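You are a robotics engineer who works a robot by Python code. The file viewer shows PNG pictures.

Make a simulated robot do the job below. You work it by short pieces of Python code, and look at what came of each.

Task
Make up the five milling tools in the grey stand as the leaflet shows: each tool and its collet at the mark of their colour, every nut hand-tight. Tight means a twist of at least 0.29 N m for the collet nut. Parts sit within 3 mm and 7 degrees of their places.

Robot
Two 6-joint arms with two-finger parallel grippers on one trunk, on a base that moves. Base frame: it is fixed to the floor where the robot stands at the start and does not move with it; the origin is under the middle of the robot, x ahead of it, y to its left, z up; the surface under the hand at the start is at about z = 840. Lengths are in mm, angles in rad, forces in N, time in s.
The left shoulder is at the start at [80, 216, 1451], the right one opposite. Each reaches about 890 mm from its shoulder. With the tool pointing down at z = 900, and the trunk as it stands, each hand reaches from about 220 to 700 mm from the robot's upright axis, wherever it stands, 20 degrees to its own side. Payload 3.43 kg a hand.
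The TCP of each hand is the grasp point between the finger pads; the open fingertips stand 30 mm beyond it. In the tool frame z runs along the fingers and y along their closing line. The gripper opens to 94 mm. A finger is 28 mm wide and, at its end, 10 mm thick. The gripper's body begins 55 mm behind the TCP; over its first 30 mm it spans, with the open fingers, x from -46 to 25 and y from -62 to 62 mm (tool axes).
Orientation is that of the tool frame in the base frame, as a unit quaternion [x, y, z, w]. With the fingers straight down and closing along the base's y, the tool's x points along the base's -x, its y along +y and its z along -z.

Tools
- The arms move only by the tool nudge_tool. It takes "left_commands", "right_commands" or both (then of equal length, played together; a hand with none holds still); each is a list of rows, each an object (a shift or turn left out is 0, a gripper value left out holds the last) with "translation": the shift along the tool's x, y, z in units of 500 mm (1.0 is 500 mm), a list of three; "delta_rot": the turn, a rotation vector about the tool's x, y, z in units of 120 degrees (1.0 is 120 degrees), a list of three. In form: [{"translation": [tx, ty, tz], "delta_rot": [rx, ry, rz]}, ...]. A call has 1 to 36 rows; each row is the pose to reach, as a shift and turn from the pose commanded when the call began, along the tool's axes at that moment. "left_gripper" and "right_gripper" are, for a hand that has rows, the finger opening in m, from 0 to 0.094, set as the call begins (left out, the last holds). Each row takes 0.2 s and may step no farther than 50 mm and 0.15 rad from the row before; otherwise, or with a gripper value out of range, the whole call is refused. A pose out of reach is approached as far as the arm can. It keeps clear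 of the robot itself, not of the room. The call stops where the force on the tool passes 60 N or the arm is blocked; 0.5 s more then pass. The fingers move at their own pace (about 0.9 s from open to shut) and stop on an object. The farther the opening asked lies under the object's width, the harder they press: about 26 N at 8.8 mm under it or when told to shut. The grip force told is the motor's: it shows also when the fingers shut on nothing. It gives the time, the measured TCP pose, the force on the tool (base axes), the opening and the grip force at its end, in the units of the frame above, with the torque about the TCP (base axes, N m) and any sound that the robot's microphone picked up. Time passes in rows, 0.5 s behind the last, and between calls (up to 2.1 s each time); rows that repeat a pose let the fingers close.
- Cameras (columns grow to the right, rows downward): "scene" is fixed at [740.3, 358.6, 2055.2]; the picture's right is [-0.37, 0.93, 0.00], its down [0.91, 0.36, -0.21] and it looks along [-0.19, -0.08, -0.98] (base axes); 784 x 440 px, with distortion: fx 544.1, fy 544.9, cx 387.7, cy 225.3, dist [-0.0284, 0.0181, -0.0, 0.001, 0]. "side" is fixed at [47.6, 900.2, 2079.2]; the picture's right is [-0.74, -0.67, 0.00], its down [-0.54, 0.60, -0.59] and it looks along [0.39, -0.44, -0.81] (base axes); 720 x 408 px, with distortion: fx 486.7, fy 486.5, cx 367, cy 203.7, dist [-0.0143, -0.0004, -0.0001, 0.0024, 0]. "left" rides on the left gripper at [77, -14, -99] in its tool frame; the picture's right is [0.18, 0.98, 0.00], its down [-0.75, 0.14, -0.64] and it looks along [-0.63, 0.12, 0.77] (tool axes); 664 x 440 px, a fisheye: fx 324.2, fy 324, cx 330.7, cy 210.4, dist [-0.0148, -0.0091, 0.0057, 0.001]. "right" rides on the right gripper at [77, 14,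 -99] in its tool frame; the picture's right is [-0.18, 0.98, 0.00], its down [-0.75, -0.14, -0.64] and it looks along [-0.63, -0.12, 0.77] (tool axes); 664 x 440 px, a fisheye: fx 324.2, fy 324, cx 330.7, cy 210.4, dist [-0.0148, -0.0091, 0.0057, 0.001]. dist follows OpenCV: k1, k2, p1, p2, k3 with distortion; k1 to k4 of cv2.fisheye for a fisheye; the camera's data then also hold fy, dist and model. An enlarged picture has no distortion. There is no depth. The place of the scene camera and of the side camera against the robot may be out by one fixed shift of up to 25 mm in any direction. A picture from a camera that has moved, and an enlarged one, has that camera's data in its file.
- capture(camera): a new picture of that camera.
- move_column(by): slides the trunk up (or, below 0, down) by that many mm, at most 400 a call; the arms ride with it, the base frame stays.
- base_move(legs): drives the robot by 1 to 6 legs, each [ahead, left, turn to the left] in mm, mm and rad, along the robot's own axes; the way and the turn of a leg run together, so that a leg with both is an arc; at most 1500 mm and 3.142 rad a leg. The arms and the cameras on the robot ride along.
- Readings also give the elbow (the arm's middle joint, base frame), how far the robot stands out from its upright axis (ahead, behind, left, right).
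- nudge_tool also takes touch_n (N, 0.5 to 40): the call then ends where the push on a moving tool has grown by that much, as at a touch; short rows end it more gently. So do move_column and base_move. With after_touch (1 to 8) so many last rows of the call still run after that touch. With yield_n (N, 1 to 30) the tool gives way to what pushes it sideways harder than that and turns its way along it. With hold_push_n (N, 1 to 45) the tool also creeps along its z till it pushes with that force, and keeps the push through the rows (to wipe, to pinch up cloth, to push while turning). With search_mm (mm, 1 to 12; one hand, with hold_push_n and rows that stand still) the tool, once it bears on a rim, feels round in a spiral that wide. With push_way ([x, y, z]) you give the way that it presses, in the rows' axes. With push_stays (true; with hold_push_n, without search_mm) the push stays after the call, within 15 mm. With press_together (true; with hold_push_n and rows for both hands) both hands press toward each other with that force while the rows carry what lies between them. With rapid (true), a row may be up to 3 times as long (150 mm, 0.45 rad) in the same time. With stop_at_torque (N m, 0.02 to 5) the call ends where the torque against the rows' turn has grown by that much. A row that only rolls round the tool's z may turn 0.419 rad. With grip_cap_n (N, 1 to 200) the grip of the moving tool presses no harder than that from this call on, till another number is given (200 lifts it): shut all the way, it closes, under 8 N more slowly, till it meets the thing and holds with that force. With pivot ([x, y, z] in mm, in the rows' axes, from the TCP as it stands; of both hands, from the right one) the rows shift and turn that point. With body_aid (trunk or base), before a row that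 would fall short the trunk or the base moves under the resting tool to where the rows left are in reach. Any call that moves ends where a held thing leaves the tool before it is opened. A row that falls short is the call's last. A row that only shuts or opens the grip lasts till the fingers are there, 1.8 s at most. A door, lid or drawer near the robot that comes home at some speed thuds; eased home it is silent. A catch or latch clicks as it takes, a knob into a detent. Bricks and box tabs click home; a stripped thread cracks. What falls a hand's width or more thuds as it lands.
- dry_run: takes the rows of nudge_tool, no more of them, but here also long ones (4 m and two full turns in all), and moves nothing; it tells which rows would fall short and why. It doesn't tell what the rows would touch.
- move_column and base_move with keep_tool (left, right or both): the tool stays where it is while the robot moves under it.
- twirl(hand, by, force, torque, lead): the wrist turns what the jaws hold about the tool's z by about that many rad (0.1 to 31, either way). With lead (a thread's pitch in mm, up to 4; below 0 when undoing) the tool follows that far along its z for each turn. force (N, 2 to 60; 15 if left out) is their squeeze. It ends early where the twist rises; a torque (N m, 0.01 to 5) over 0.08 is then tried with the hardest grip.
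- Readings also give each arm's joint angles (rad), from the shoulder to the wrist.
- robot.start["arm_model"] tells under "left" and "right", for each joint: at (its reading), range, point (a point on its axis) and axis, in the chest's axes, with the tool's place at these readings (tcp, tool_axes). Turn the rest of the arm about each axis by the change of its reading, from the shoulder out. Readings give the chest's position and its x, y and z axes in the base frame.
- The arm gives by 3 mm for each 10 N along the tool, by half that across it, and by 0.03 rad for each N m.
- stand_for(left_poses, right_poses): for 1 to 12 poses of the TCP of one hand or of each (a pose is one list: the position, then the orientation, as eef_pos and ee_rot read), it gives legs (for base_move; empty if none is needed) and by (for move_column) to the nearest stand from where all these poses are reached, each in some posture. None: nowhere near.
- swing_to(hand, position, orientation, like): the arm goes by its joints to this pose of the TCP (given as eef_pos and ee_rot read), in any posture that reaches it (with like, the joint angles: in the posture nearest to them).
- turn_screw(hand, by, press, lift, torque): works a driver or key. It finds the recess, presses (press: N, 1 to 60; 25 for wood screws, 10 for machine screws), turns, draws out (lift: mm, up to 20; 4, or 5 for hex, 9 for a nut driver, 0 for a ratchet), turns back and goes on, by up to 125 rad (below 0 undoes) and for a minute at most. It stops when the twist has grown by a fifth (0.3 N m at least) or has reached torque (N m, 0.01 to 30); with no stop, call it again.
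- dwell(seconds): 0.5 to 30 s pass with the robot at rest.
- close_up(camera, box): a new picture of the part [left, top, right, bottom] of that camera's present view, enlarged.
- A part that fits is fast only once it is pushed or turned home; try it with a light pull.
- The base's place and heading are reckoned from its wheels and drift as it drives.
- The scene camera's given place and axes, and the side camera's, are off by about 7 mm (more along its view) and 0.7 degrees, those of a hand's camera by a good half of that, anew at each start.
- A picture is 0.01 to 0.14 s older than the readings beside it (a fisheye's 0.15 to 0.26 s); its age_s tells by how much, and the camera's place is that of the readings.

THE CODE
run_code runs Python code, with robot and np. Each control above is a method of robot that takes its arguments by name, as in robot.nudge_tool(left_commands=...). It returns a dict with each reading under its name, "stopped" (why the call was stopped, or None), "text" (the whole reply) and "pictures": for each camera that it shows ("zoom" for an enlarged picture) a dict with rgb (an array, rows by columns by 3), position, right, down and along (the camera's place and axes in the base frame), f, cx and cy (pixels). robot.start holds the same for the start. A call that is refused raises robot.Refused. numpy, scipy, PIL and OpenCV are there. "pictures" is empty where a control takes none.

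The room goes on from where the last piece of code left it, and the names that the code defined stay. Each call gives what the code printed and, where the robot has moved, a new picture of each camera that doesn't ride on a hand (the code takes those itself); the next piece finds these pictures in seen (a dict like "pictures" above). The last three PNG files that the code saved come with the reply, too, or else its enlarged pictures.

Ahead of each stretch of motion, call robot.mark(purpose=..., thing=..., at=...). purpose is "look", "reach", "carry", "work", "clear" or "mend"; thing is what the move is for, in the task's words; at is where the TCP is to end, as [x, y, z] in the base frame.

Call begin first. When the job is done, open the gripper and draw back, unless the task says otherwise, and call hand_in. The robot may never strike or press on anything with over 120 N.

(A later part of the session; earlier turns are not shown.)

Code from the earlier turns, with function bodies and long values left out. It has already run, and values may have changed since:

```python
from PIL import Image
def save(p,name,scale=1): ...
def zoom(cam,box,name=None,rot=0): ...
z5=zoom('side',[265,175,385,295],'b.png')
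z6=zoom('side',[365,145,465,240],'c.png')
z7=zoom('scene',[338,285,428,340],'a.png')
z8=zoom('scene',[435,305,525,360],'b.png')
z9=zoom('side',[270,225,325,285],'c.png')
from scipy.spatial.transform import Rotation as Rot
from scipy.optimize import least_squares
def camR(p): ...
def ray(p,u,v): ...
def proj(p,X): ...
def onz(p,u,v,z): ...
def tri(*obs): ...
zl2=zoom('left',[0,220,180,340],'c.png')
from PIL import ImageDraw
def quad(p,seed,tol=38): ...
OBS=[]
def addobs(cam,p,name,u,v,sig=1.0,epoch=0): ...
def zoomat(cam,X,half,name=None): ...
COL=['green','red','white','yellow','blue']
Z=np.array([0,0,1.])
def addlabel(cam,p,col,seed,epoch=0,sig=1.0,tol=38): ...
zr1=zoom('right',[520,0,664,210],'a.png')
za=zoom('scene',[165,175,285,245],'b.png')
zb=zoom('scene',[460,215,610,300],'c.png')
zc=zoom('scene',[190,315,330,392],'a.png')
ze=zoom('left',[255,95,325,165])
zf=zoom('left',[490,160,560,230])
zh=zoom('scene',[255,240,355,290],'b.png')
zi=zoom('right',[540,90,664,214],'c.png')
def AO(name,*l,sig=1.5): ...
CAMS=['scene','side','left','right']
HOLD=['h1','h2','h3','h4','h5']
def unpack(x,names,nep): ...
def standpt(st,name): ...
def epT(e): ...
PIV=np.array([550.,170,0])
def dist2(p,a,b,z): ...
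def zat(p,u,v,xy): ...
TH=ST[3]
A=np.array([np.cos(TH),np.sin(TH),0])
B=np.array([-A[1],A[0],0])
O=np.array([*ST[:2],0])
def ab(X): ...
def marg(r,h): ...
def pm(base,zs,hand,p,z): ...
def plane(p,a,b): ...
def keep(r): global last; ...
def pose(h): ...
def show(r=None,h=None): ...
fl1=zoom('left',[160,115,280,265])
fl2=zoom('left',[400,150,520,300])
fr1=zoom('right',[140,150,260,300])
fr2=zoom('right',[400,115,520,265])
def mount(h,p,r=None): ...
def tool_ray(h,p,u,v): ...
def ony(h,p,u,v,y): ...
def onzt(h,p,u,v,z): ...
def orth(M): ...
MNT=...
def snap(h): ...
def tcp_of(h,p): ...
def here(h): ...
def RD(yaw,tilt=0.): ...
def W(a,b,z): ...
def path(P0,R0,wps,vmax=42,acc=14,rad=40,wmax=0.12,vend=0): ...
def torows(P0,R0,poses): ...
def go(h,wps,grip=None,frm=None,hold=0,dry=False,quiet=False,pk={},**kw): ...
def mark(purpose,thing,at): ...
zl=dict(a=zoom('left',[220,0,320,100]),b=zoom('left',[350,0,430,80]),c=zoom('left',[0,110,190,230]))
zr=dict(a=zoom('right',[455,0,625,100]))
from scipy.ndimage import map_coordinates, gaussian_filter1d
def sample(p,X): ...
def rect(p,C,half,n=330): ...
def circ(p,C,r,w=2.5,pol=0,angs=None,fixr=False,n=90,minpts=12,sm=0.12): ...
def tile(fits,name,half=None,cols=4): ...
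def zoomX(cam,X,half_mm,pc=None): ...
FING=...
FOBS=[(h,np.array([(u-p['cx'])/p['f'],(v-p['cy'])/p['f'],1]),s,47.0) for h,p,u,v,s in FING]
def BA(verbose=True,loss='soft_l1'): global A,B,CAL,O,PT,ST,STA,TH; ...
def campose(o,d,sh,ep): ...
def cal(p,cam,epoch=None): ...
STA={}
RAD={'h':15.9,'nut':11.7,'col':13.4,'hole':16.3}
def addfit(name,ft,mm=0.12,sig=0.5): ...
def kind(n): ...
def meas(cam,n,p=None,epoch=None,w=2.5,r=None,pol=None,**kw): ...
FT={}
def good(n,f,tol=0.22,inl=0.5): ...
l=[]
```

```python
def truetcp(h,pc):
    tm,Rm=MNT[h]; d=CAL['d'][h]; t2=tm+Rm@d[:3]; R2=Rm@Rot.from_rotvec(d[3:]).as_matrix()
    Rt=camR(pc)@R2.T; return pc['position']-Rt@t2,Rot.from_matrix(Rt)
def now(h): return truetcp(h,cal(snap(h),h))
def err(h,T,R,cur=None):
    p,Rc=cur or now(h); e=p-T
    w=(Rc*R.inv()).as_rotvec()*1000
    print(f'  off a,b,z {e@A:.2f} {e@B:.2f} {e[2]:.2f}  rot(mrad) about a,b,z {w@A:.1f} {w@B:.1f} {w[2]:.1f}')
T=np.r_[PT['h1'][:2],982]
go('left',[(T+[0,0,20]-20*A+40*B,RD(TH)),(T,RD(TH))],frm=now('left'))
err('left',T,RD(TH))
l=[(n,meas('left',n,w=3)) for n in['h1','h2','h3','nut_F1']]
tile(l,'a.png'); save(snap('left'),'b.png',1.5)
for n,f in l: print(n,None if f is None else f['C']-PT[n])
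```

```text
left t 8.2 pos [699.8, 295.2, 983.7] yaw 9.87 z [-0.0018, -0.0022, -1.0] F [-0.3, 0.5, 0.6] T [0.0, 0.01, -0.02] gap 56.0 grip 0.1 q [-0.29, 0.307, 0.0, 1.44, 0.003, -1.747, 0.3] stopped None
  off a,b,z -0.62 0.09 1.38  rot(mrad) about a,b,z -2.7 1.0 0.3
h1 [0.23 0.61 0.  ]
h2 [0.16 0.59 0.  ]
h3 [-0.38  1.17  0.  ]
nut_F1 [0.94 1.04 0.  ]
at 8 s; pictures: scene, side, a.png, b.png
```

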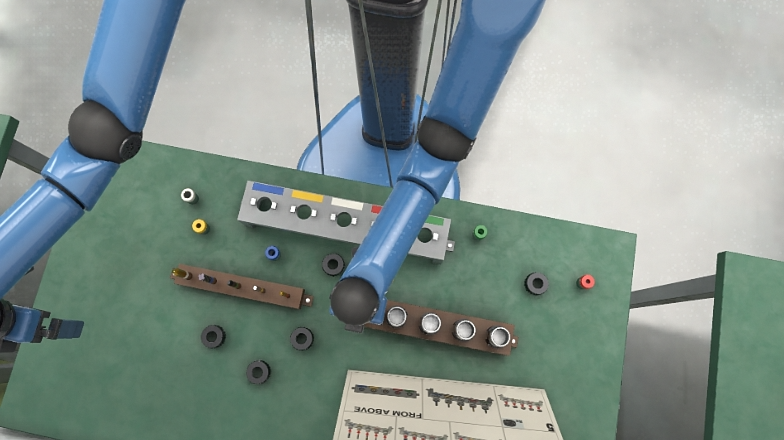

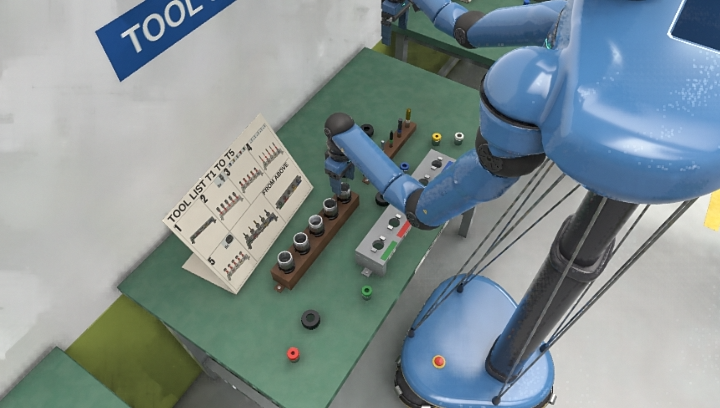

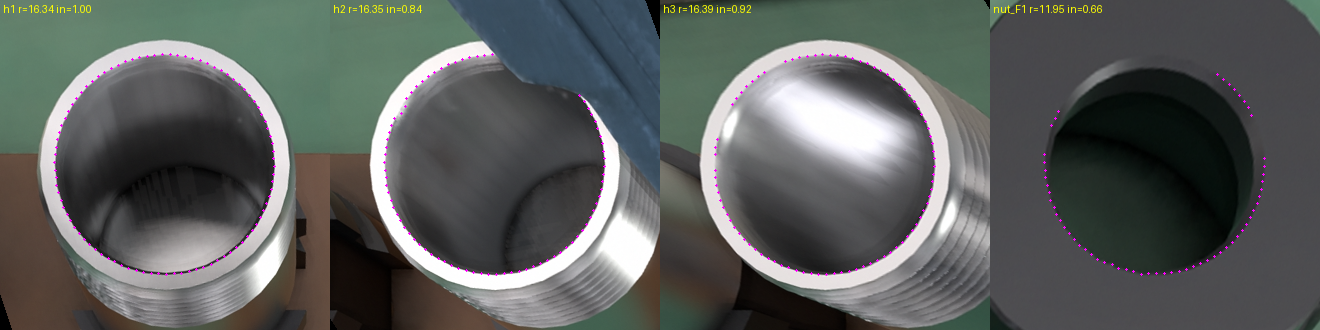

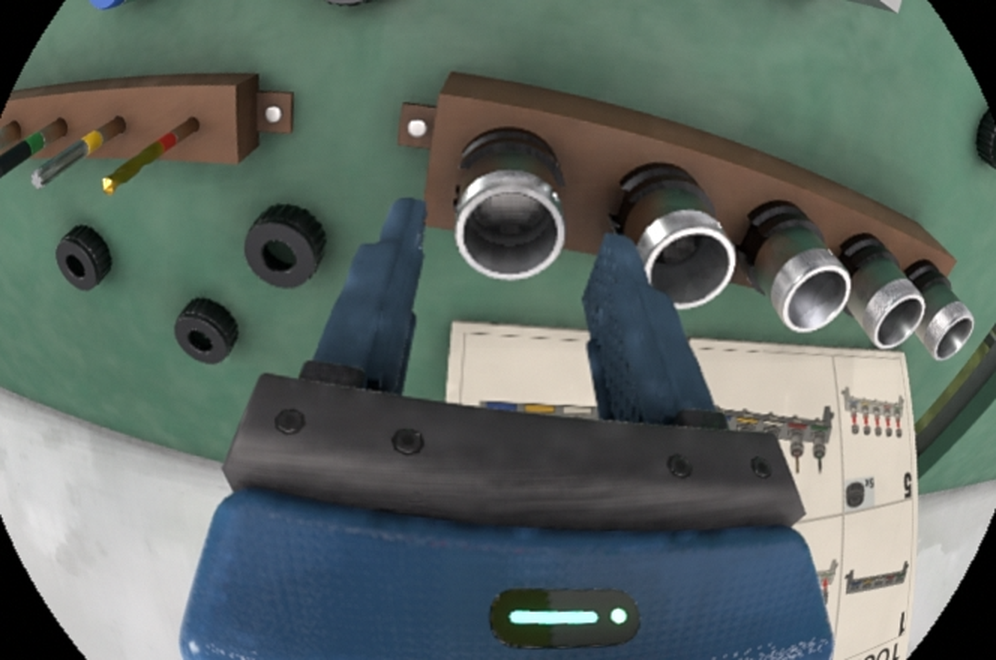

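```python
l+=[(n,meas('left',n,w=3)) for n in['h4','h5']]
for n,f in l:
    if good(n,f): addfit(n,f)
    else: print('skip',n)
BA()
err('left',np.r_[PT['h1'][:2],982],RD(TH))
def toolray(h,p,u,v):
    tm,Rm=MNT[h]; d=CAL['d'][h]; t2=tm+Rm@d[:3]; R2=Rm@Rot.from_rotvec(d[3:]).as_matrix()
    q=dict(p); q.update(position=t2,right=R2[:,0],down=R2[:,1],along=R2[:,2]); return ray(q,u,v)
for u,v in[(461,93),(400,83),(372,92),(310,197),(243,201),(150,340),(30,510),(430,230),(408,213)]:
    o,d=toolray('left',fl1,u,v); print((u,v),o+d*(13.5-o[0])/d[0])
zt1=zoom('left',[0,40,200,150],'a.png')
zh1=zoom('left',[290,70,400,200],'b.png')
```

```text
scene [ 0.74 -0.13 -0.55] [-0.13 -0.06  0.41] sd [3.79 3.88 4.62] [0.17 0.1  0.08]
side [-0.86  0.96  2.63] [ 0.6  -0.25 -0.26] sd [3.77 3.85 4.74] [0.09 0.11 0.1 ]
left [-4.55 -1.66 -5.21] [ 0.19 -0.03 -0.29] sd [0.27 0.42 0.54] [0.13 0.08 0.08]
right [ 2.64 -3.89  3.43] [-0.07  0.15  0.09] sd [0.44 0.57 0.52] [0.2  0.14 0.11]
shift [  2.34  10.91 -11.74] stand [535.87 184.86 907.11] 10.04 [ 88.03 -35.08  16.05  68.13  -0.04   0.27] sd [0.62 0.58 0.73] ep [-5.14 -3.47  0.02] finger [13.5  29.69]
  station left [ 336.  492. 1099.] [ 0.01 -0.1  -0.03] [-2.5  -1.08  0.09] n 26 rms 0.86
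  station right [ 586. -412. 1187.] [-0.04  0.06  0.07] [ 0.32  0.02 -0.01] n 9 rms 0.69
  station left [ 445.  668. 1152.] [ 0.2   0.23 -0.47] [0.34 0.33 1.4 ] n 6 rms 0.7
  station right [ 839. -183. 1239.] [0.24 0.05 0.04] [ 0.18 -0.58 -0.31] n 7 rms 0.66
  station left [ 542.  470. 1118.] [-0.36  0.05  0.39] [ 1.52  0.85 -0.36] n 6 rms 0.07
  station left [ 625.  268. 1083.] [-0.08 -0.32 -0.01] [-0.23  0.57 -0.96] n 6 rms 0.09
worst [(2.8, 'left', 2, 'h1'), (2.2, 'left', 2, 'nut_F2'), (1.5, 'left', 4, 'h2'), (1.4, 'right', 5, 'nut_F3'), (1.4, 'right', 3, 'nut_F1'), (1.4, 'right', 3, 'col_blue'), (1.4, 'left', 2, 'hole_yellow'), (1.4, 'left', 2, 'col_blue')]
  off a,b,z -0.85 -0.46 1.33  rot(mrad) about a,b,z -2.9 1.6 -1.7
(461, 93) [ 13.5  -47.16  29.73]
(400, 83) [ 13.5  -53.81  29.57]
(372, 92) [ 13.5  -56.    26.37]
(310, 197) [ 13.5  -55.67   3.53]
(243, 201) [ 13.5  -60.97   0.99]
(150, 340) [ 13.5  -60.66 -20.98]
(30, 510) [ 13.5  -60.74 -40.61]
(430, 230) [ 13.5  -43.92   1.22]
(408, 213) [ 13.5  -46.53   3.53]
at 8 s; pictures: a.png, b.png
```

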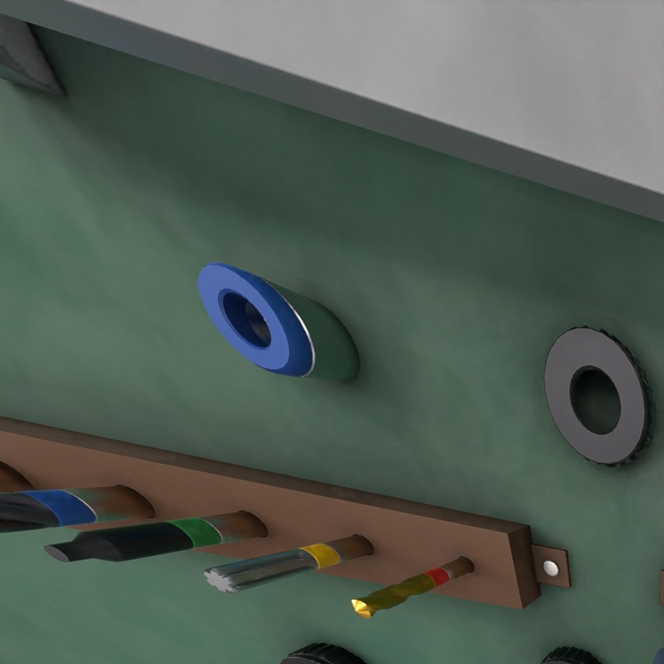

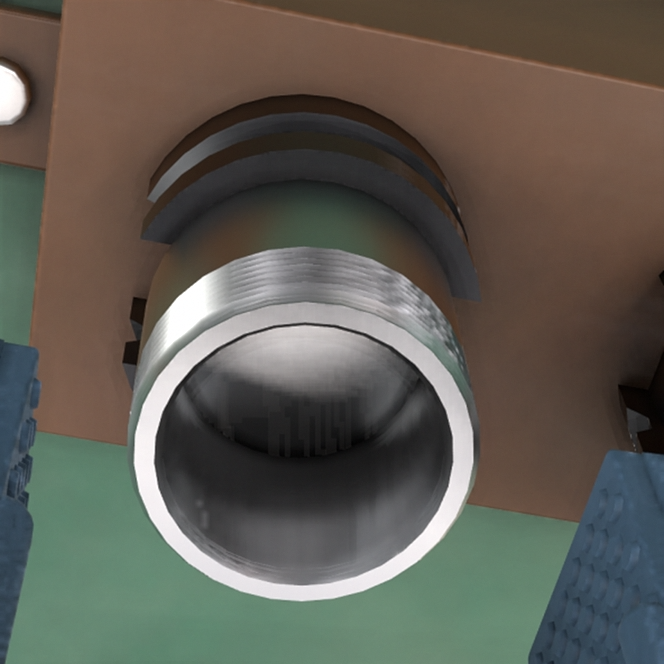

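```python
def oncyl(pc,u,v,C,r,far=False):
    o,d=ray(pc,u,v); q=o[:2]-C[:2]; a=d[:2]@d[:2]; b=2*q@d[:2]; c=q@q-r*r; D=b*b-4*a*c
    if D<0: return None
    return round(float((o+d*(-b+(1 if far else -1)*np.sqrt(D))/(2*a))[2]),1)
pc=cal(zh1,'left'); C=PT['h1']; print(C)
print('bore bottom',oncyl(pc,305,460,C,16,True),'thread end',oncyl(pc,305,247,C,20),'flange top',oncyl(pc,305,150,C,23),'body foot',oncyl(pc,305,181,C,19.3),'flange bottom',oncyl(pc,305,95,C,23))
print('slot',[ab(onz(pc,u,v,903))-ab(C) for u,v in[(141,237),(480,297),(132,298)]])
T=np.r_[C[:2],942]
go('left',[(T,RD(TH))],frm=now('left'),pk=dict(vmax=20,acc=8))
err('left',T,RD(TH))
f=meas('left','h1'); print(f['C']-PT['h1'],f['r'],f['inl']); save(snap('left'),'a.png',1.5)
```

```text
[699.34 294.92 941.07]
bore bottom 913.0 thread end 930.6 flange top 909.7 body foot 909.5 flange bottom 889.9
slot [array([ -6. , -21.3]), array([-6.35, 22.41]), array([  2.2 , -21.33])]
left t 9.7 pos [699.1, 294.1, 942.3] yaw 9.87 z [0.0003, -0.004, -1.0] F [-0.2, -0.5, -0.5] T [0.0, 0.0, -0.05] gap 56.0 grip 0.1 q [-0.288, 0.309, 0.0, 1.307, 0.005, -1.614, 0.298] stopped None
  off a,b,z 0.15 0.56 0.49  rot(mrad) about a,b,z -4.2 -0.7 -1.0
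[0.41 2.1  0.  ] 16.53909965006603 0.9
at 10 s; pictures: scene, side, a.png
```

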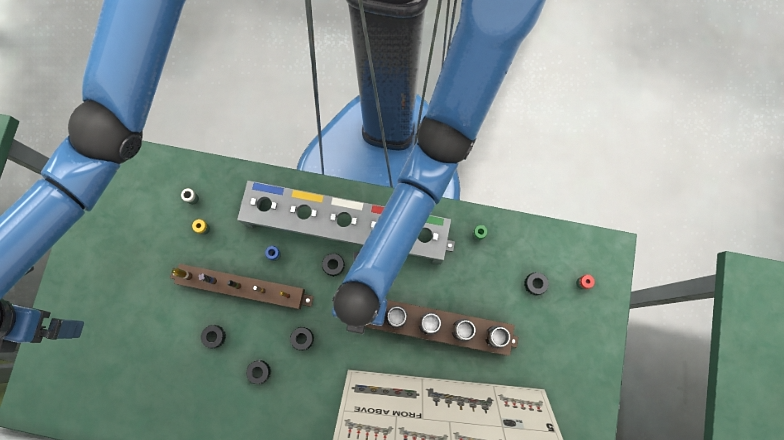

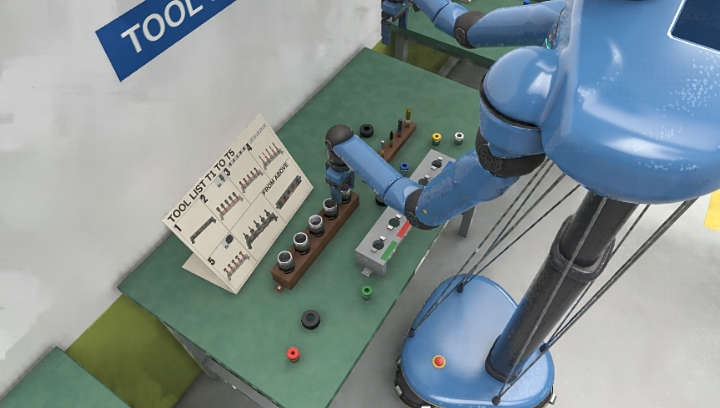

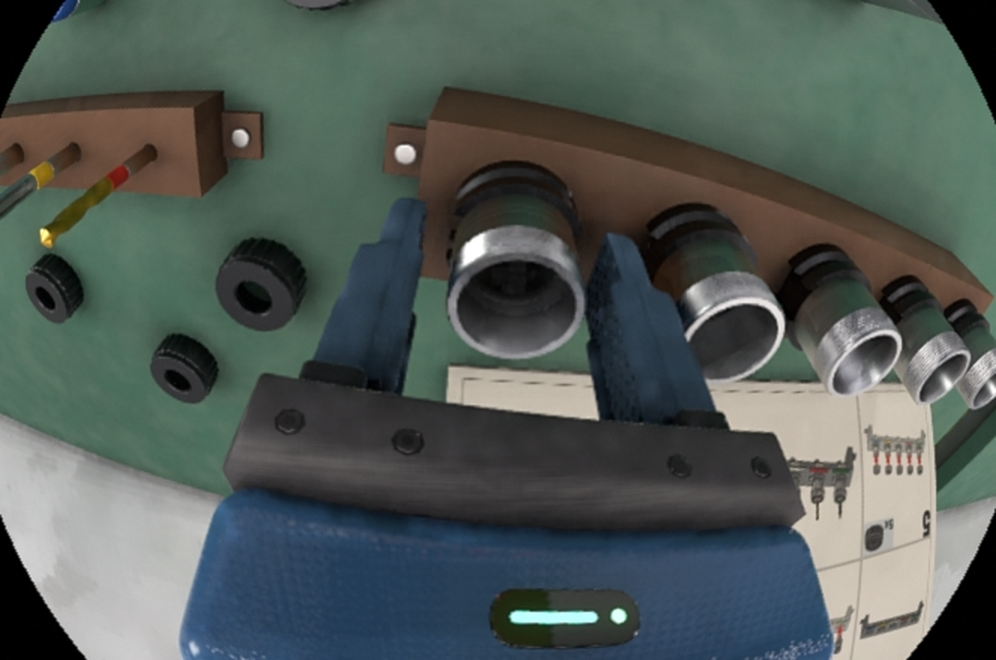

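```python
def solve_station(h,raw,obs,verbose=True):
    """obs: (name, X, ray in the camera's frame, sigma mm)"""
    P0,R0=campose(dict(cam=h,P=np.array(raw['position'],float),R=orth(camR(raw)),epoch=0),CAL['d'],CAL['sh'],CAL['ep'])
    X=np.array([o[1] for o in obs]); D=np.array([o[2]/np.linalg.norm(o[2]) for o in obs]); S=np.array([o[3] for o in obs])
    def res(x,det=False):
        c=(X-P0-x[:3])@(Rot.from_rotvec(x[3:]).as_matrix()@R0); dist=np.linalg.norm(c,axis=1); e=(c/dist[:,None]-D)*dist[:,None]
        if det: return np.linalg.norm(e,axis=1)
        return np.r_[(e/S[:,None]).ravel(),x[:3]/0.9,x[3:]/0.0017]
    s=least_squares(res,np.zeros(6),loss='soft_l1',f_scale=1.5,x_scale=[1,1,1,.002,.002,.002])
    STA[(h,0,np.array(raw['position'],float).round(3).tobytes())]=(P0+s.x[:3],Rot.from_rotvec(s.x[3:]).as_matrix()@R0)
    if verbose: print('  loc',s.x[:3],s.x[3:]*1000,{o[0]:round(float(e),2) for o,e in zip(obs,res(s.x,True))})
def labelobs(h,col,pc):
    X=np.array([standpt(ST,f'lab_{col}_{i}{j}') for i in(0,1) for j in(0,1)]); uv=proj(pc,X)
    if uv[:,1].min()<3 or np.linalg.norm(uv-[331,210],axis=1).max()>335 or uv[:,0].min()<3 or uv[:,0].max()>660: return []
    z=zoom(h,[int(max(uv[:,0].min()-10,0)),int(max(uv[:,1].min()-10,0)),int(min(uv[:,0].max()+10,664)),int(min(uv[:,1].max()+10,440))]); zc_=cal(z,h)
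    try: q=quad(z,proj(zc_,X.mean(0))[0],30)
    except Exception: return []
    if q is None: return []
    Wp=np.array([onz(zc_,u,v,X[0,2]) for u,v in q]); out=[]; off=[]
    for x,(i,j) in zip(X,[(0,0),(0,1),(1,0),(1,1)]):
        k=np.linalg.norm(Wp-x,axis=1).argmin(); off.append(Wp[k]-x); out.append((f'lab_{col}_{i}{j}',z,q[k]))
    off=np.array(off)
    return out if np.abs(off-off.mean(0)).max()<1.2 and np.linalg.norm(off.mean(0))<6 else []
LASTF=[]
def loc(h,names,labels=(),img=None,w=3.2,store=True,inl=0.45):
    raw=snap(h); pc=cal(raw,h); obs=[]; LASTF.clear()
    for n in names:
        try: f=meas(h,n,zoomX(h,PT[n],RAD[kind(n)]+12,pc),w=w,pol={'h':1,'top':1,'nut':1,'col':-1,'ctop':-1,'hole':1}[kind(n)])
        except Exception as ex: f=None
        LASTF.append((n,f))
        if good(n,f,0.25,inl):
            c=(f['C']-f['p']['position'])@camR(f['p']); obs.append((n,PT[n],c,0.15 if kind(n)!='nut' else 0.3))
            if store: addfit(n,f,mm=0.12 if kind(n)!='nut' else 0.3)
    for col in labels:
        for n,z,(u,v) in labelobs(h,col,pc):
            obs.append((n,standpt(ST,n),np.array([(u-z['cx'])/z['f'],(v-z['cy'])/z['f'],1]),0.25))
            if store:
                k=np.array(raw['position'],float).round(3).tobytes(); OBS[:]=[o for o in OBS if not(o['name']==n and o['cam']==h and o['P'].round(3).tobytes()==k)]
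                addobs(h,z,n,u,v,0.7,0)
    if obs: solve_station(h,raw,obs)
    else: print('  no landmarks')
    if img and any(f for n,f in LASTF): tile(LASTF,img)
    return truetcp(h,cal(raw,h))
cur=loc('left',HOLD+['nut_F1'],img='a.png'); err('left',T,RD(TH),cur)
```

```text
loc [ 0.61 -1.39 -1.4 ] [-0.93 -0.01 -1.31] {'h1': 0.05, 'h2': 0.11, 'h3': 0.11}
  off a,b,z 0.52 -1.12 -0.93  rot(mrad) about a,b,z -5.1 -0.5 -2.3
at 10 s; pictures: a.png
```

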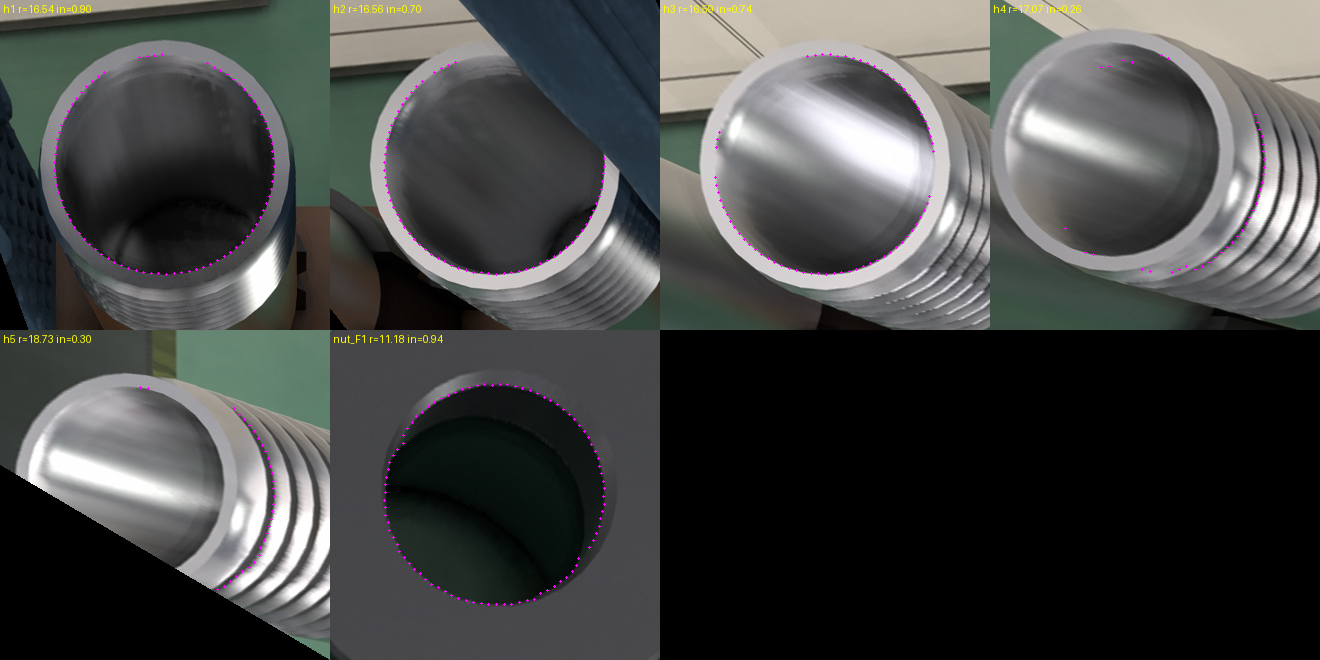

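```python
go('left',[(T,RD(TH))],frm=cur,grip=30,hold=4)
cur=loc('left',['h2','h3'],store=False); err('left',T,RD(TH),cur)
mark('carry','first tool holder',[*PT['hole_blue'][:2],962])
T1=T+[0,0,58]
go('left',[(T1,RD(TH))],frm=cur,pk=dict(vmax=20,acc=6))
cur=loc('left',['h2','h3','h4','nut_F1','nut_M'],store=True); err('left',T1,RD(TH),cur)
save(snap('left'),'a.png',1.5); zq=zoom('left',[270,90,410,260],'b.png'); zs_=zoomX('side',T1-[0,0,60],70); save(zs_,'c.png')
```

```text
left t 10.7 pos [699.4, 296.0, 942.7] yaw 10.33 z [-0.002, -0.0002, -1.0] F [-1.6, -0.2, 0.5] T [-0.09, 0.02, 0.01] gap 38.9 grip 22.3 q [-0.29, 0.309, 0.0, 1.311, 0.0, -1.621, 0.305] stopped None
  loc [ 0.11 -0.36 -1.  ] [-0.52  0.13 -0.4 ] {'h2': 0.03, 'h3': 0.04}
  off a,b,z -0.21 0.08 -0.02  rot(mrad) about a,b,z 0.9 2.9 4.3
left t 12.8 pos [696.0, 295.5, 1000.5] yaw 9.87 z [0.0035, 0.0063, -1.0] F [-0.8, 0.2, -5.3] T [0.04, -0.01, -0.04] gap 38.9 grip 22.9 q [-0.295, 0.304, 0.0, 1.497, -0.007, -1.799, 0.302] stopped None
  loc [ 1.83 -1.65 -0.11] [-1.08 -0.88 -0.63] {'h2': 0.06, 'h3': 0.18, 'h4': 0.08, 'nut_F1': 0.07}
  off a,b,z -1.15 -1.50 -0.36  rot(mrad) about a,b,z 5.1 -3.5 -1.8
at 13 s; pictures: scene, side, a.png, b.png, c.png
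```

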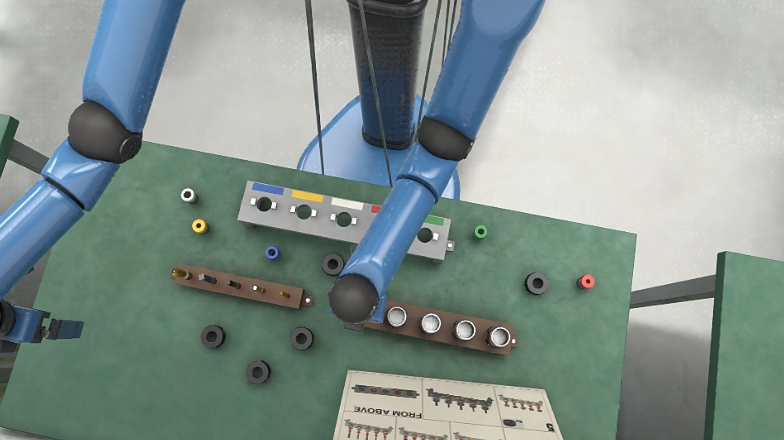

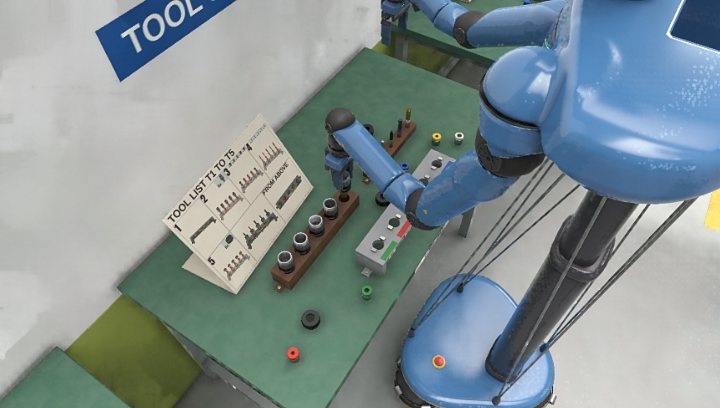

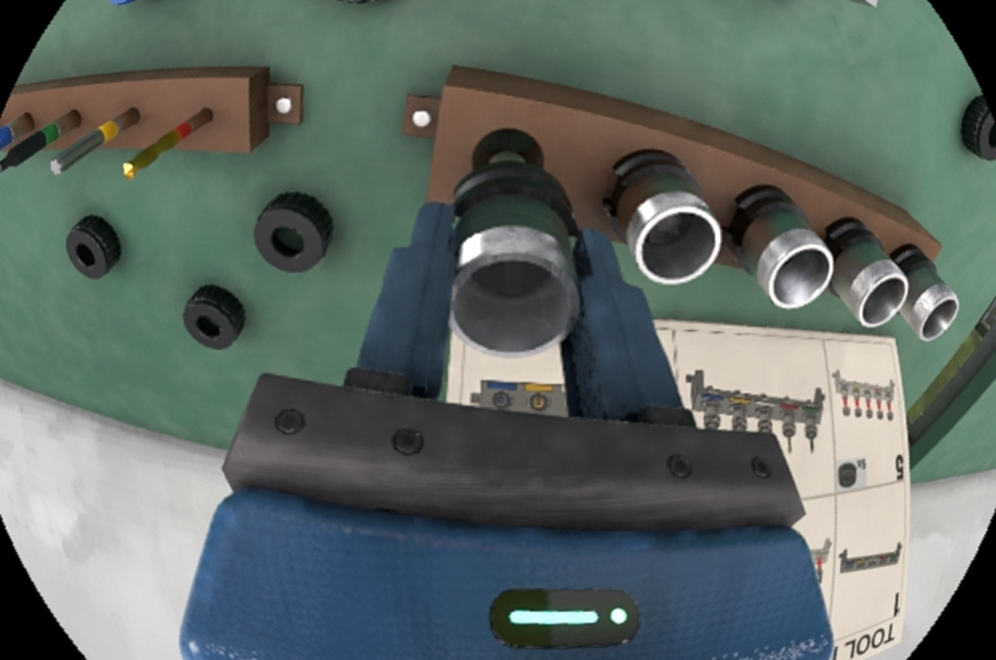

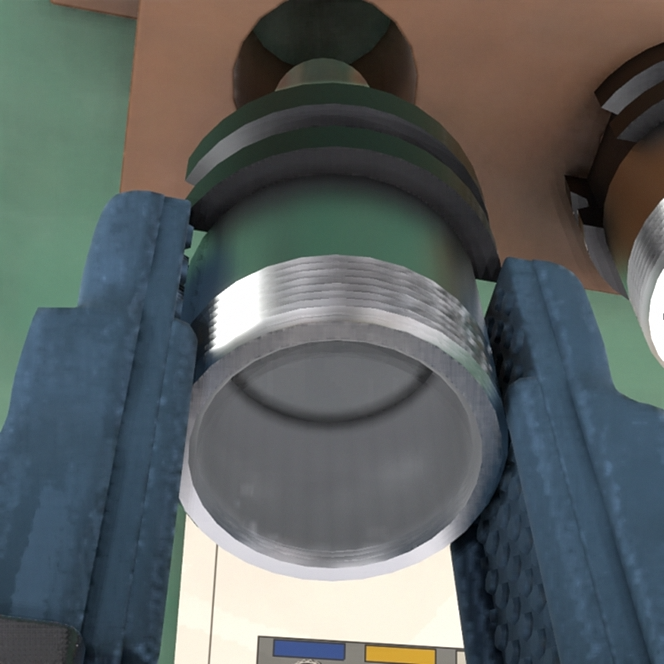

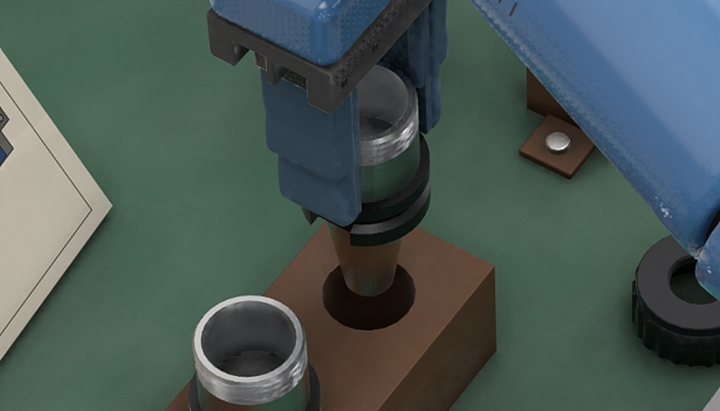

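```python
def wv(a,b,z): return Rot.from_rotvec((a*A+b*B+z*Z)/1000)
CMDR={'left':wv(0.7,8.3,1.7).inv()*RD(TH),'right':now('right')[1]}
BIAS={'left':wv(3.5,5.5,0),'right':wv(0,0,0)}
LOG=[]
def go(h,wps,grip=None,frm=None,hold=0,dry=False,quiet=False,pk={},extra=None,**kw):
    """wps: where the TCP is to be; frm: where it truly is now"""
    P0=(frm or now(h))[0]; Rc=CMDR[h]
    w2=[(w[0],BIAS[h].inv()*w[1],*w[2:]) for w in wps]
    ps=path(P0,Rc,w2,**pk); ps+=[ps[-1]]*hold
    if extra: ps+=[(p,BIAS[h].inv()*R) for p,R in extra]
    args={h+'_commands':torows(P0,Rc,ps)}
    if dry: return robot.dry_run(**args)['text']
    if grip is not None: args[h+'_gripper']=grip/1000
    r=keep(robot.nudge_tool(**args,**kw)); CMDR[h]=ps[-1][1]
    LOG.append((h,P0,ps[-1][0],r))
    if not quiet: show(r,h)
    extra_txt=[s for s in r['text'].split('\n') if s and not s.startswith(('t:','left_','right_','trunk travel','robot x','stands out','chest '))]
    if extra_txt: print('  >>',extra_txt)
    return r
def inhand(h,r,z_t,pol,w=2.5,half=None,**kw):
    """fits a circle of the held part, z_t along the tool; gives its centre in the tool frame"""
    pc=cal(snap(h),h); p,R=truetcp(h,pc); X=p+R.apply([0,0,z_t])
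    f=circ(cal(zoomX(h,X,half or r+12,pc),h),X,r,w=w,pol=pol,**kw)
    return f,R.inv().apply(f['C']-p)
f,c=inhand('left',16.42,1,0); print(c,f['r'],f['inl']); f2,c2=inhand('left',18.8,1,0,angs=[(-60,60)],fixr=True); print(c2); tile([('in',f),('out',f2)],'a.png')
T2=np.r_[PT['hole_blue'][:2],1020]
wps=[(np.r_[T1[:2],1022]-25*A-20*B,RD(TH)),(T2+[0,0,4]+15*A+20*B,RD(TH)),(T2,RD(TH))]
print(go('left',wps,frm=cur,dry=True))
go('left',wps,frm=cur)
cur=loc('left',['col_blue','col_yellow','col_white','nut_M','hole_yellow','hole_blue'],labels=['blue','yellow','white'],img='b.png'); err('left',T2,RD(TH),cur)
save(snap('left'),'c.png',1.5)
```

```text
[-0.43  0.28  1.  ] 16.272649754406782 0.7555555555555555
[-0.11  0.32  1.  ]
every row is in reach
left t 15.5 pos [565.9, 13.6, 1021.7] yaw 9.98 z [0.0042, -0.0016, -1.0] F [-0.4, -0.5, -5.3] T [-0.03, 0.0, 0.01] gap 38.9 grip 22.4 q [-0.97, 0.34, 0.0, 1.511, -0.003, -1.845, 0.981] stopped None
  >> ["left joints allow a turn about the tool's z of: [3.84, -1.92]"]
  loc [ 0.89 -0.81 -0.05] [-0.41 -1.16  0.81] {'col_yellow': 0.08, 'col_white': 0.08, 'nut_M': 0.02, 'hole_yellow': 0.18, 'lab_blue_00': 0.07, 'lab_blue_01': 0.05, 'lab_blue_10': 0.05, 'lab_blue_11': 0.04, 'lab_yellow_00': 0.07, 'lab_yellow_01': 0.08, 'lab_yellow_10': 0.07, 'lab_yellow_11': 0.01, 'lab_white_00': 0.15, 'lab_white_01': 0.11, 'lab_white_10': 0.17, 'lab_white_11': 0.0}
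  off a,b,z -0.15 0.11 0.80  rot(mrad) about a,b,z -3.9 -4.0 -1.1
at 15 s; pictures: scene, side, a.png, b.png, c.png
```

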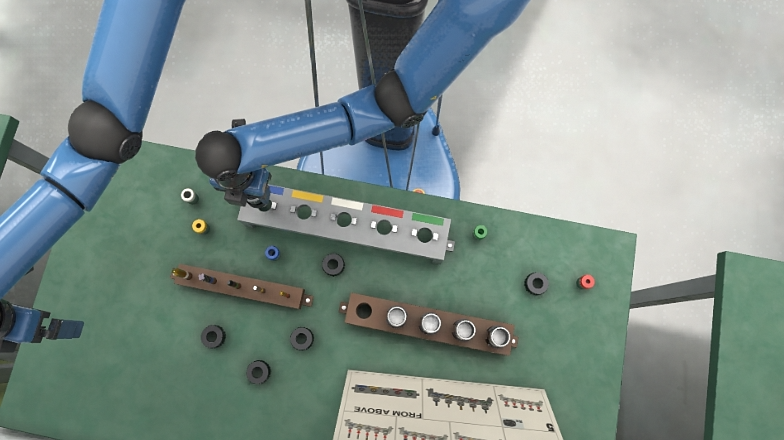

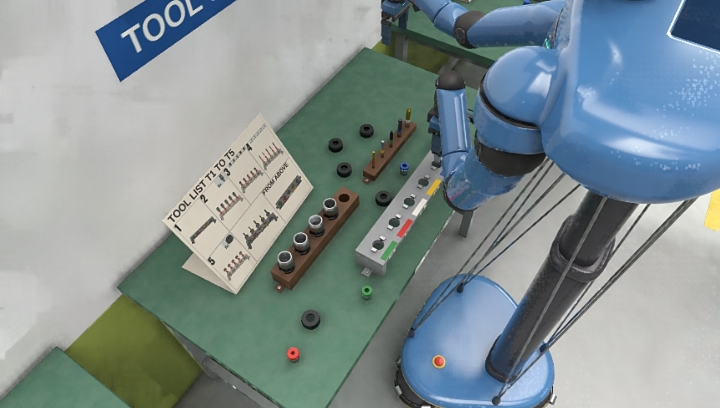

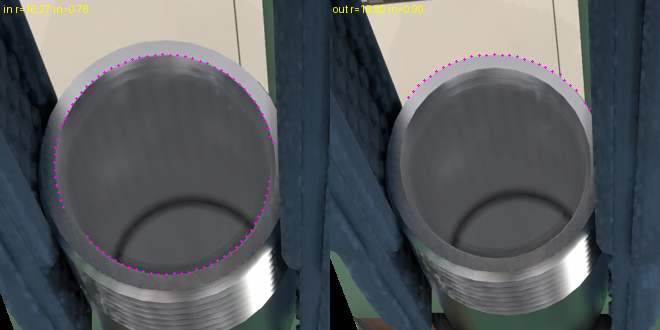

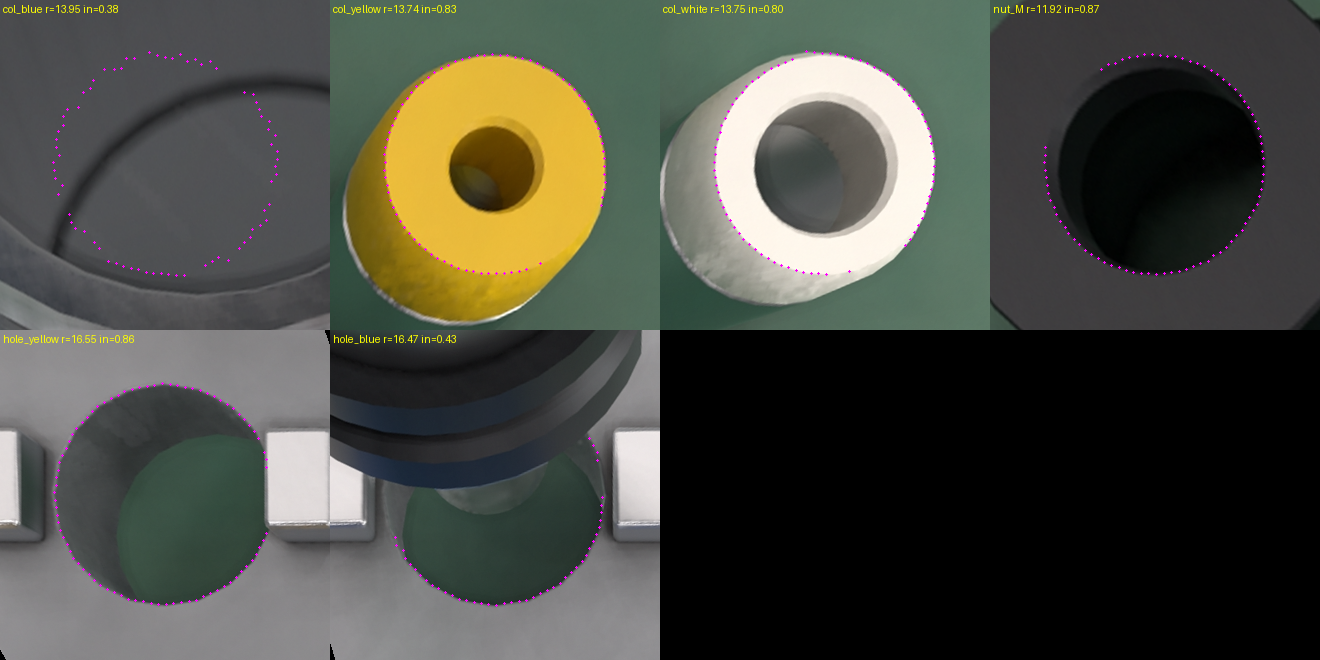

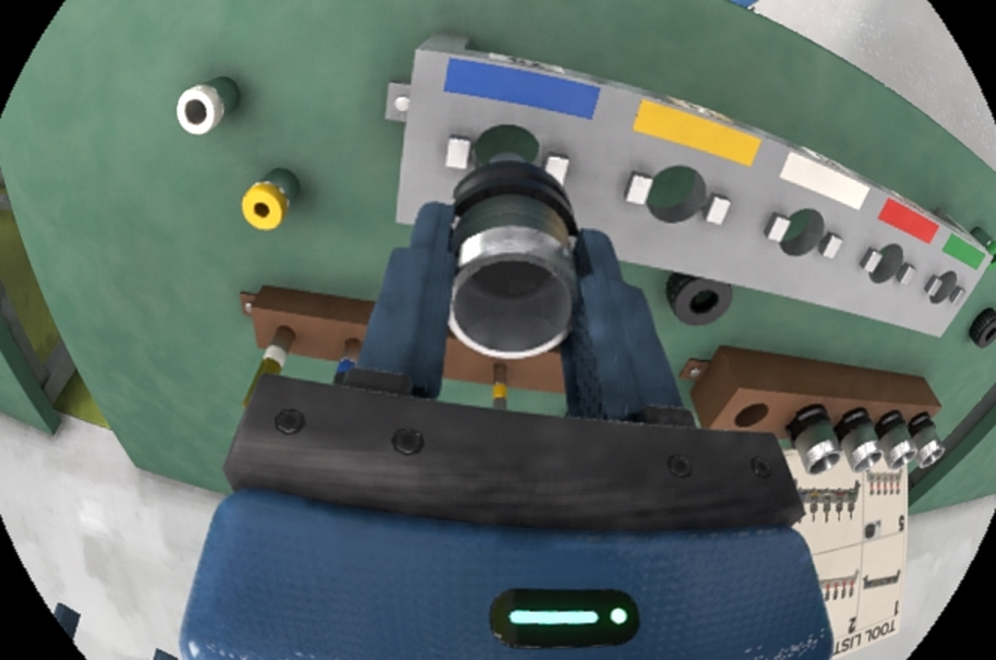

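```python
def down(h,cur,xy,R,z1,z2,touch,step=1.6,fast=5,**kw):
    """straight down, sideways error taken out at once, slow from z1 to z2"""
    P0=cur[0]; Rc=CMDR[h]; Rt=BIAS[h].inv()*R
    n1=max(int(np.ceil((P0[2]-z1)/fast)),0); zs=list(np.linspace(P0[2],z1,n1+1)[1:]) if n1 else []
    z0=z1 if n1 else P0[2]; zs+=list(np.linspace(z0,z2,int(np.ceil((z0-z2)/step))+1)[1:])
    ps=[(np.r_[xy[:2],z],Rt) for z in zs]
    r=keep(robot.nudge_tool(**{h+'_commands':torows(P0,Rc,ps)},touch_n=touch,**kw)); CMDR[h]=Rt; show(r,h); more(r); return r
def more(r):
    t=[s for s in r['text'].split('\n') if s and not s.startswith(('t:','left_','right_','trunk travel','robot x','stands out','chest ','left joints allow','right joints allow'))]
    if t: print('  >>',t)
BIAS['left']=wv(2,3.5,0)
xy=PT['hole_blue']-0.3*B
down('left',cur,xy,RD(TH),970,955,10)
cur=loc('left',['col_yellow','col_white','hole_yellow','hole_white'],labels=['blue','yellow']); err('left',np.r_[xy[:2],961],RD(TH),cur)
zq=zoom('left',[260,80,420,260],'a.png'); save(zoomX('scene',PT['hole_blue']+[0,0,20],70),'b.png')
```

```text
left t 20.4 pos [566.4, 12.0, 961.1] yaw 9.98 z [0.0042, -0.0016, -1.0] F [-0.2, 0.1, -4.6] T [0.03, 0.02, -0.01] gap 38.9 grip 22.7 q [-0.972, 0.328, 0.0, 1.337, -0.003, -1.662, 0.981] stopped stopped in row 21 (left hand): the force on the tool changed by as much as was asked; the commanded pose now lies on the row's line, as far along as the tool got
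  >> ["stopped in row 21 (left hand): the force on the tool changed by as much as was asked; the commanded pose now lies on the row's line, as far along as the tool got"]
  loc [ 0.33 -0.59  0.81] [ 0.09  0.24 -1.26] {'col_yellow': 0.11, 'col_white': 0.02, 'hole_yellow': 0.11, 'hole_white': 0.02, 'lab_blue_00': 0.11, 'lab_blue_01': 0.03, 'lab_blue_10': 0.05, 'lab_blue_11': 0.02, 'lab_yellow_00': 0.02, 'lab_yellow_01': 0.04, 'lab_yellow_10': 0.14, 'lab_yellow_11': 0.05}
  off a,b,z -0.57 0.13 -0.50  rot(mrad) about a,b,z -1.1 -5.2 -1.8
at 20 s; pictures: scene, side, a.png, b.png
```

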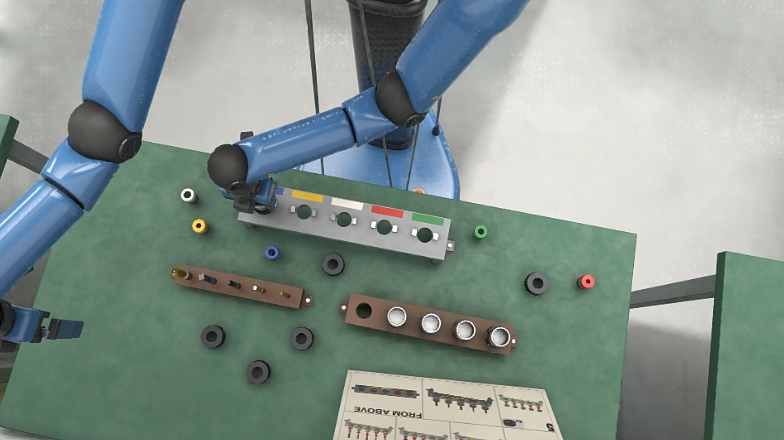

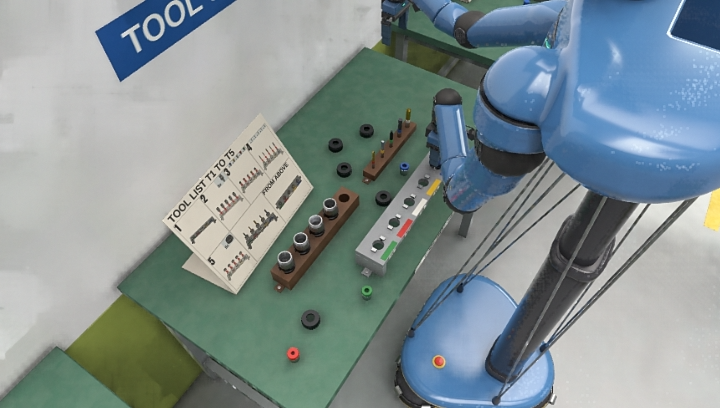

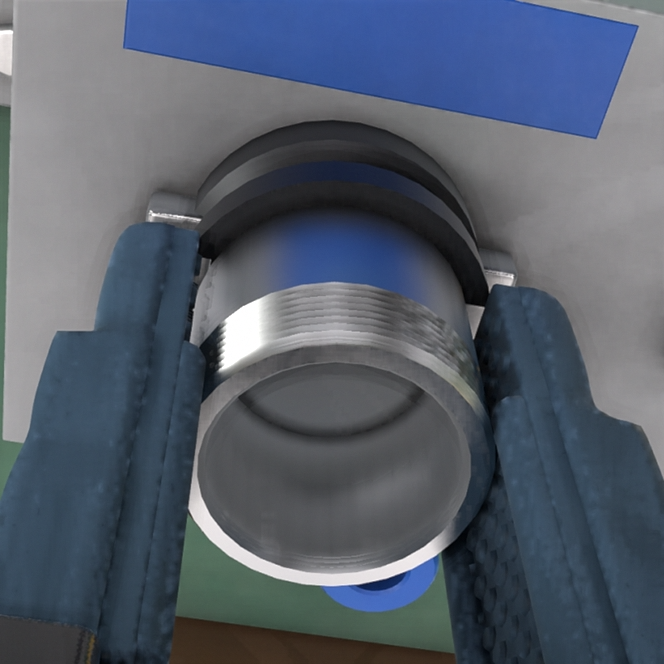

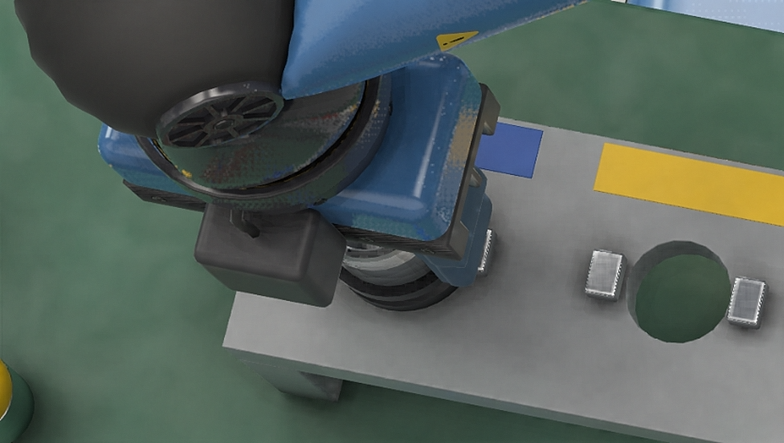

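```python
def zmove(h,dzs,grip=None,**kw):
    Rc=CMDR[h]; rows=[dict(translation=(Rc.inv().apply([0,0,dz])/500).tolist()) for dz in dzs]
    a={h+'_commands':rows}
    if grip is not None: a[h+'_gripper']=grip/1000
    r=keep(robot.nudge_tool(**a,**kw)); show(r,h); more(r); return r
mark('work','first tool holder: press home',[*xy[:2],960])
zmove('left',[-1.5,-3,-4.5,-6,-6,-6])
cur=loc('left',['col_yellow','hole_yellow'],labels=['blue','yellow'],store=False); err('left',np.r_[xy[:2],961],RD(TH),cur)
f,c=inhand('left',16.42,1,0); print(c,f['r'],f['inl'])
zmove('left',[3,6,8,8,8])
cur=loc('left',['col_yellow','hole_yellow'],labels=['blue','yellow'],store=False); err('left',np.r_[xy[:2],961],RD(TH),cur)
f,c=inhand('left',16.42,1,0); print(c,f['r'],f['inl'])
zq=zoom('left',[260,80,420,260],'a.png')
```

```text
left t 21.7 pos [565.9, 12.0, 960.3] yaw 9.98 z [0.004, 0.0003, -1.0] F [-1.3, -0.5, 8.9] T [0.1, 0.12, -0.03] gap 38.9 grip 22.8 q [-0.972, 0.333, 0.0, 1.33, -0.003, -1.66, 0.983] stopped None
  loc [ 0.17 -1.38  0.81] [-1.79 -1.    0.37] {'col_yellow': 0.05, 'hole_yellow': 0.09, 'lab_blue_00': 0.12, 'lab_blue_01': 0.07, 'lab_blue_10': 0.05, 'lab_blue_11': 0.03, 'lab_yellow_00': 0.08, 'lab_yellow_01': 0.1, 'lab_yellow_10': 0.09, 'lab_yellow_11': 0.13}
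  off a,b,z -1.00 -0.38 -0.55  rot(mrad) about a,b,z -0.2 -5.8 -1.7
[-0.48  0.22  1.  ] 16.238651365726767 0.8222222222222222
left t 22.9 pos [564.6, 12.7, 961.4] yaw 9.98 z [-0.0038, -0.0023, -1.0] F [0.7, -0.1, -5.4] T [0.01, -0.03, -0.01] gap 38.9 grip 22.4 q [-0.97, 0.33, 0.0, 1.34, 0.003, -1.67, 0.981] stopped None
  loc [-0.07 -1.13 -0.49] [-0.56 -0.89 -0.88] {'col_yellow': 0.04, 'hole_yellow': 0.19, 'lab_blue_00': 0.14, 'lab_blue_01': 0.09, 'lab_blue_10': 0.21, 'lab_blue_11': 0.13, 'lab_yellow_00': 0.14, 'lab_yellow_01': 0.11, 'lab_yellow_10': 0.15, 'lab_yellow_11': 0.08}
  off a,b,z -1.06 0.42 0.53  rot(mrad) about a,b,z -4.2 1.6 -1.0
[-0.46  0.15  1.  ] 16.16721591317524 0.7666666666666667
at 23 s; pictures: scene, side, a.png
```

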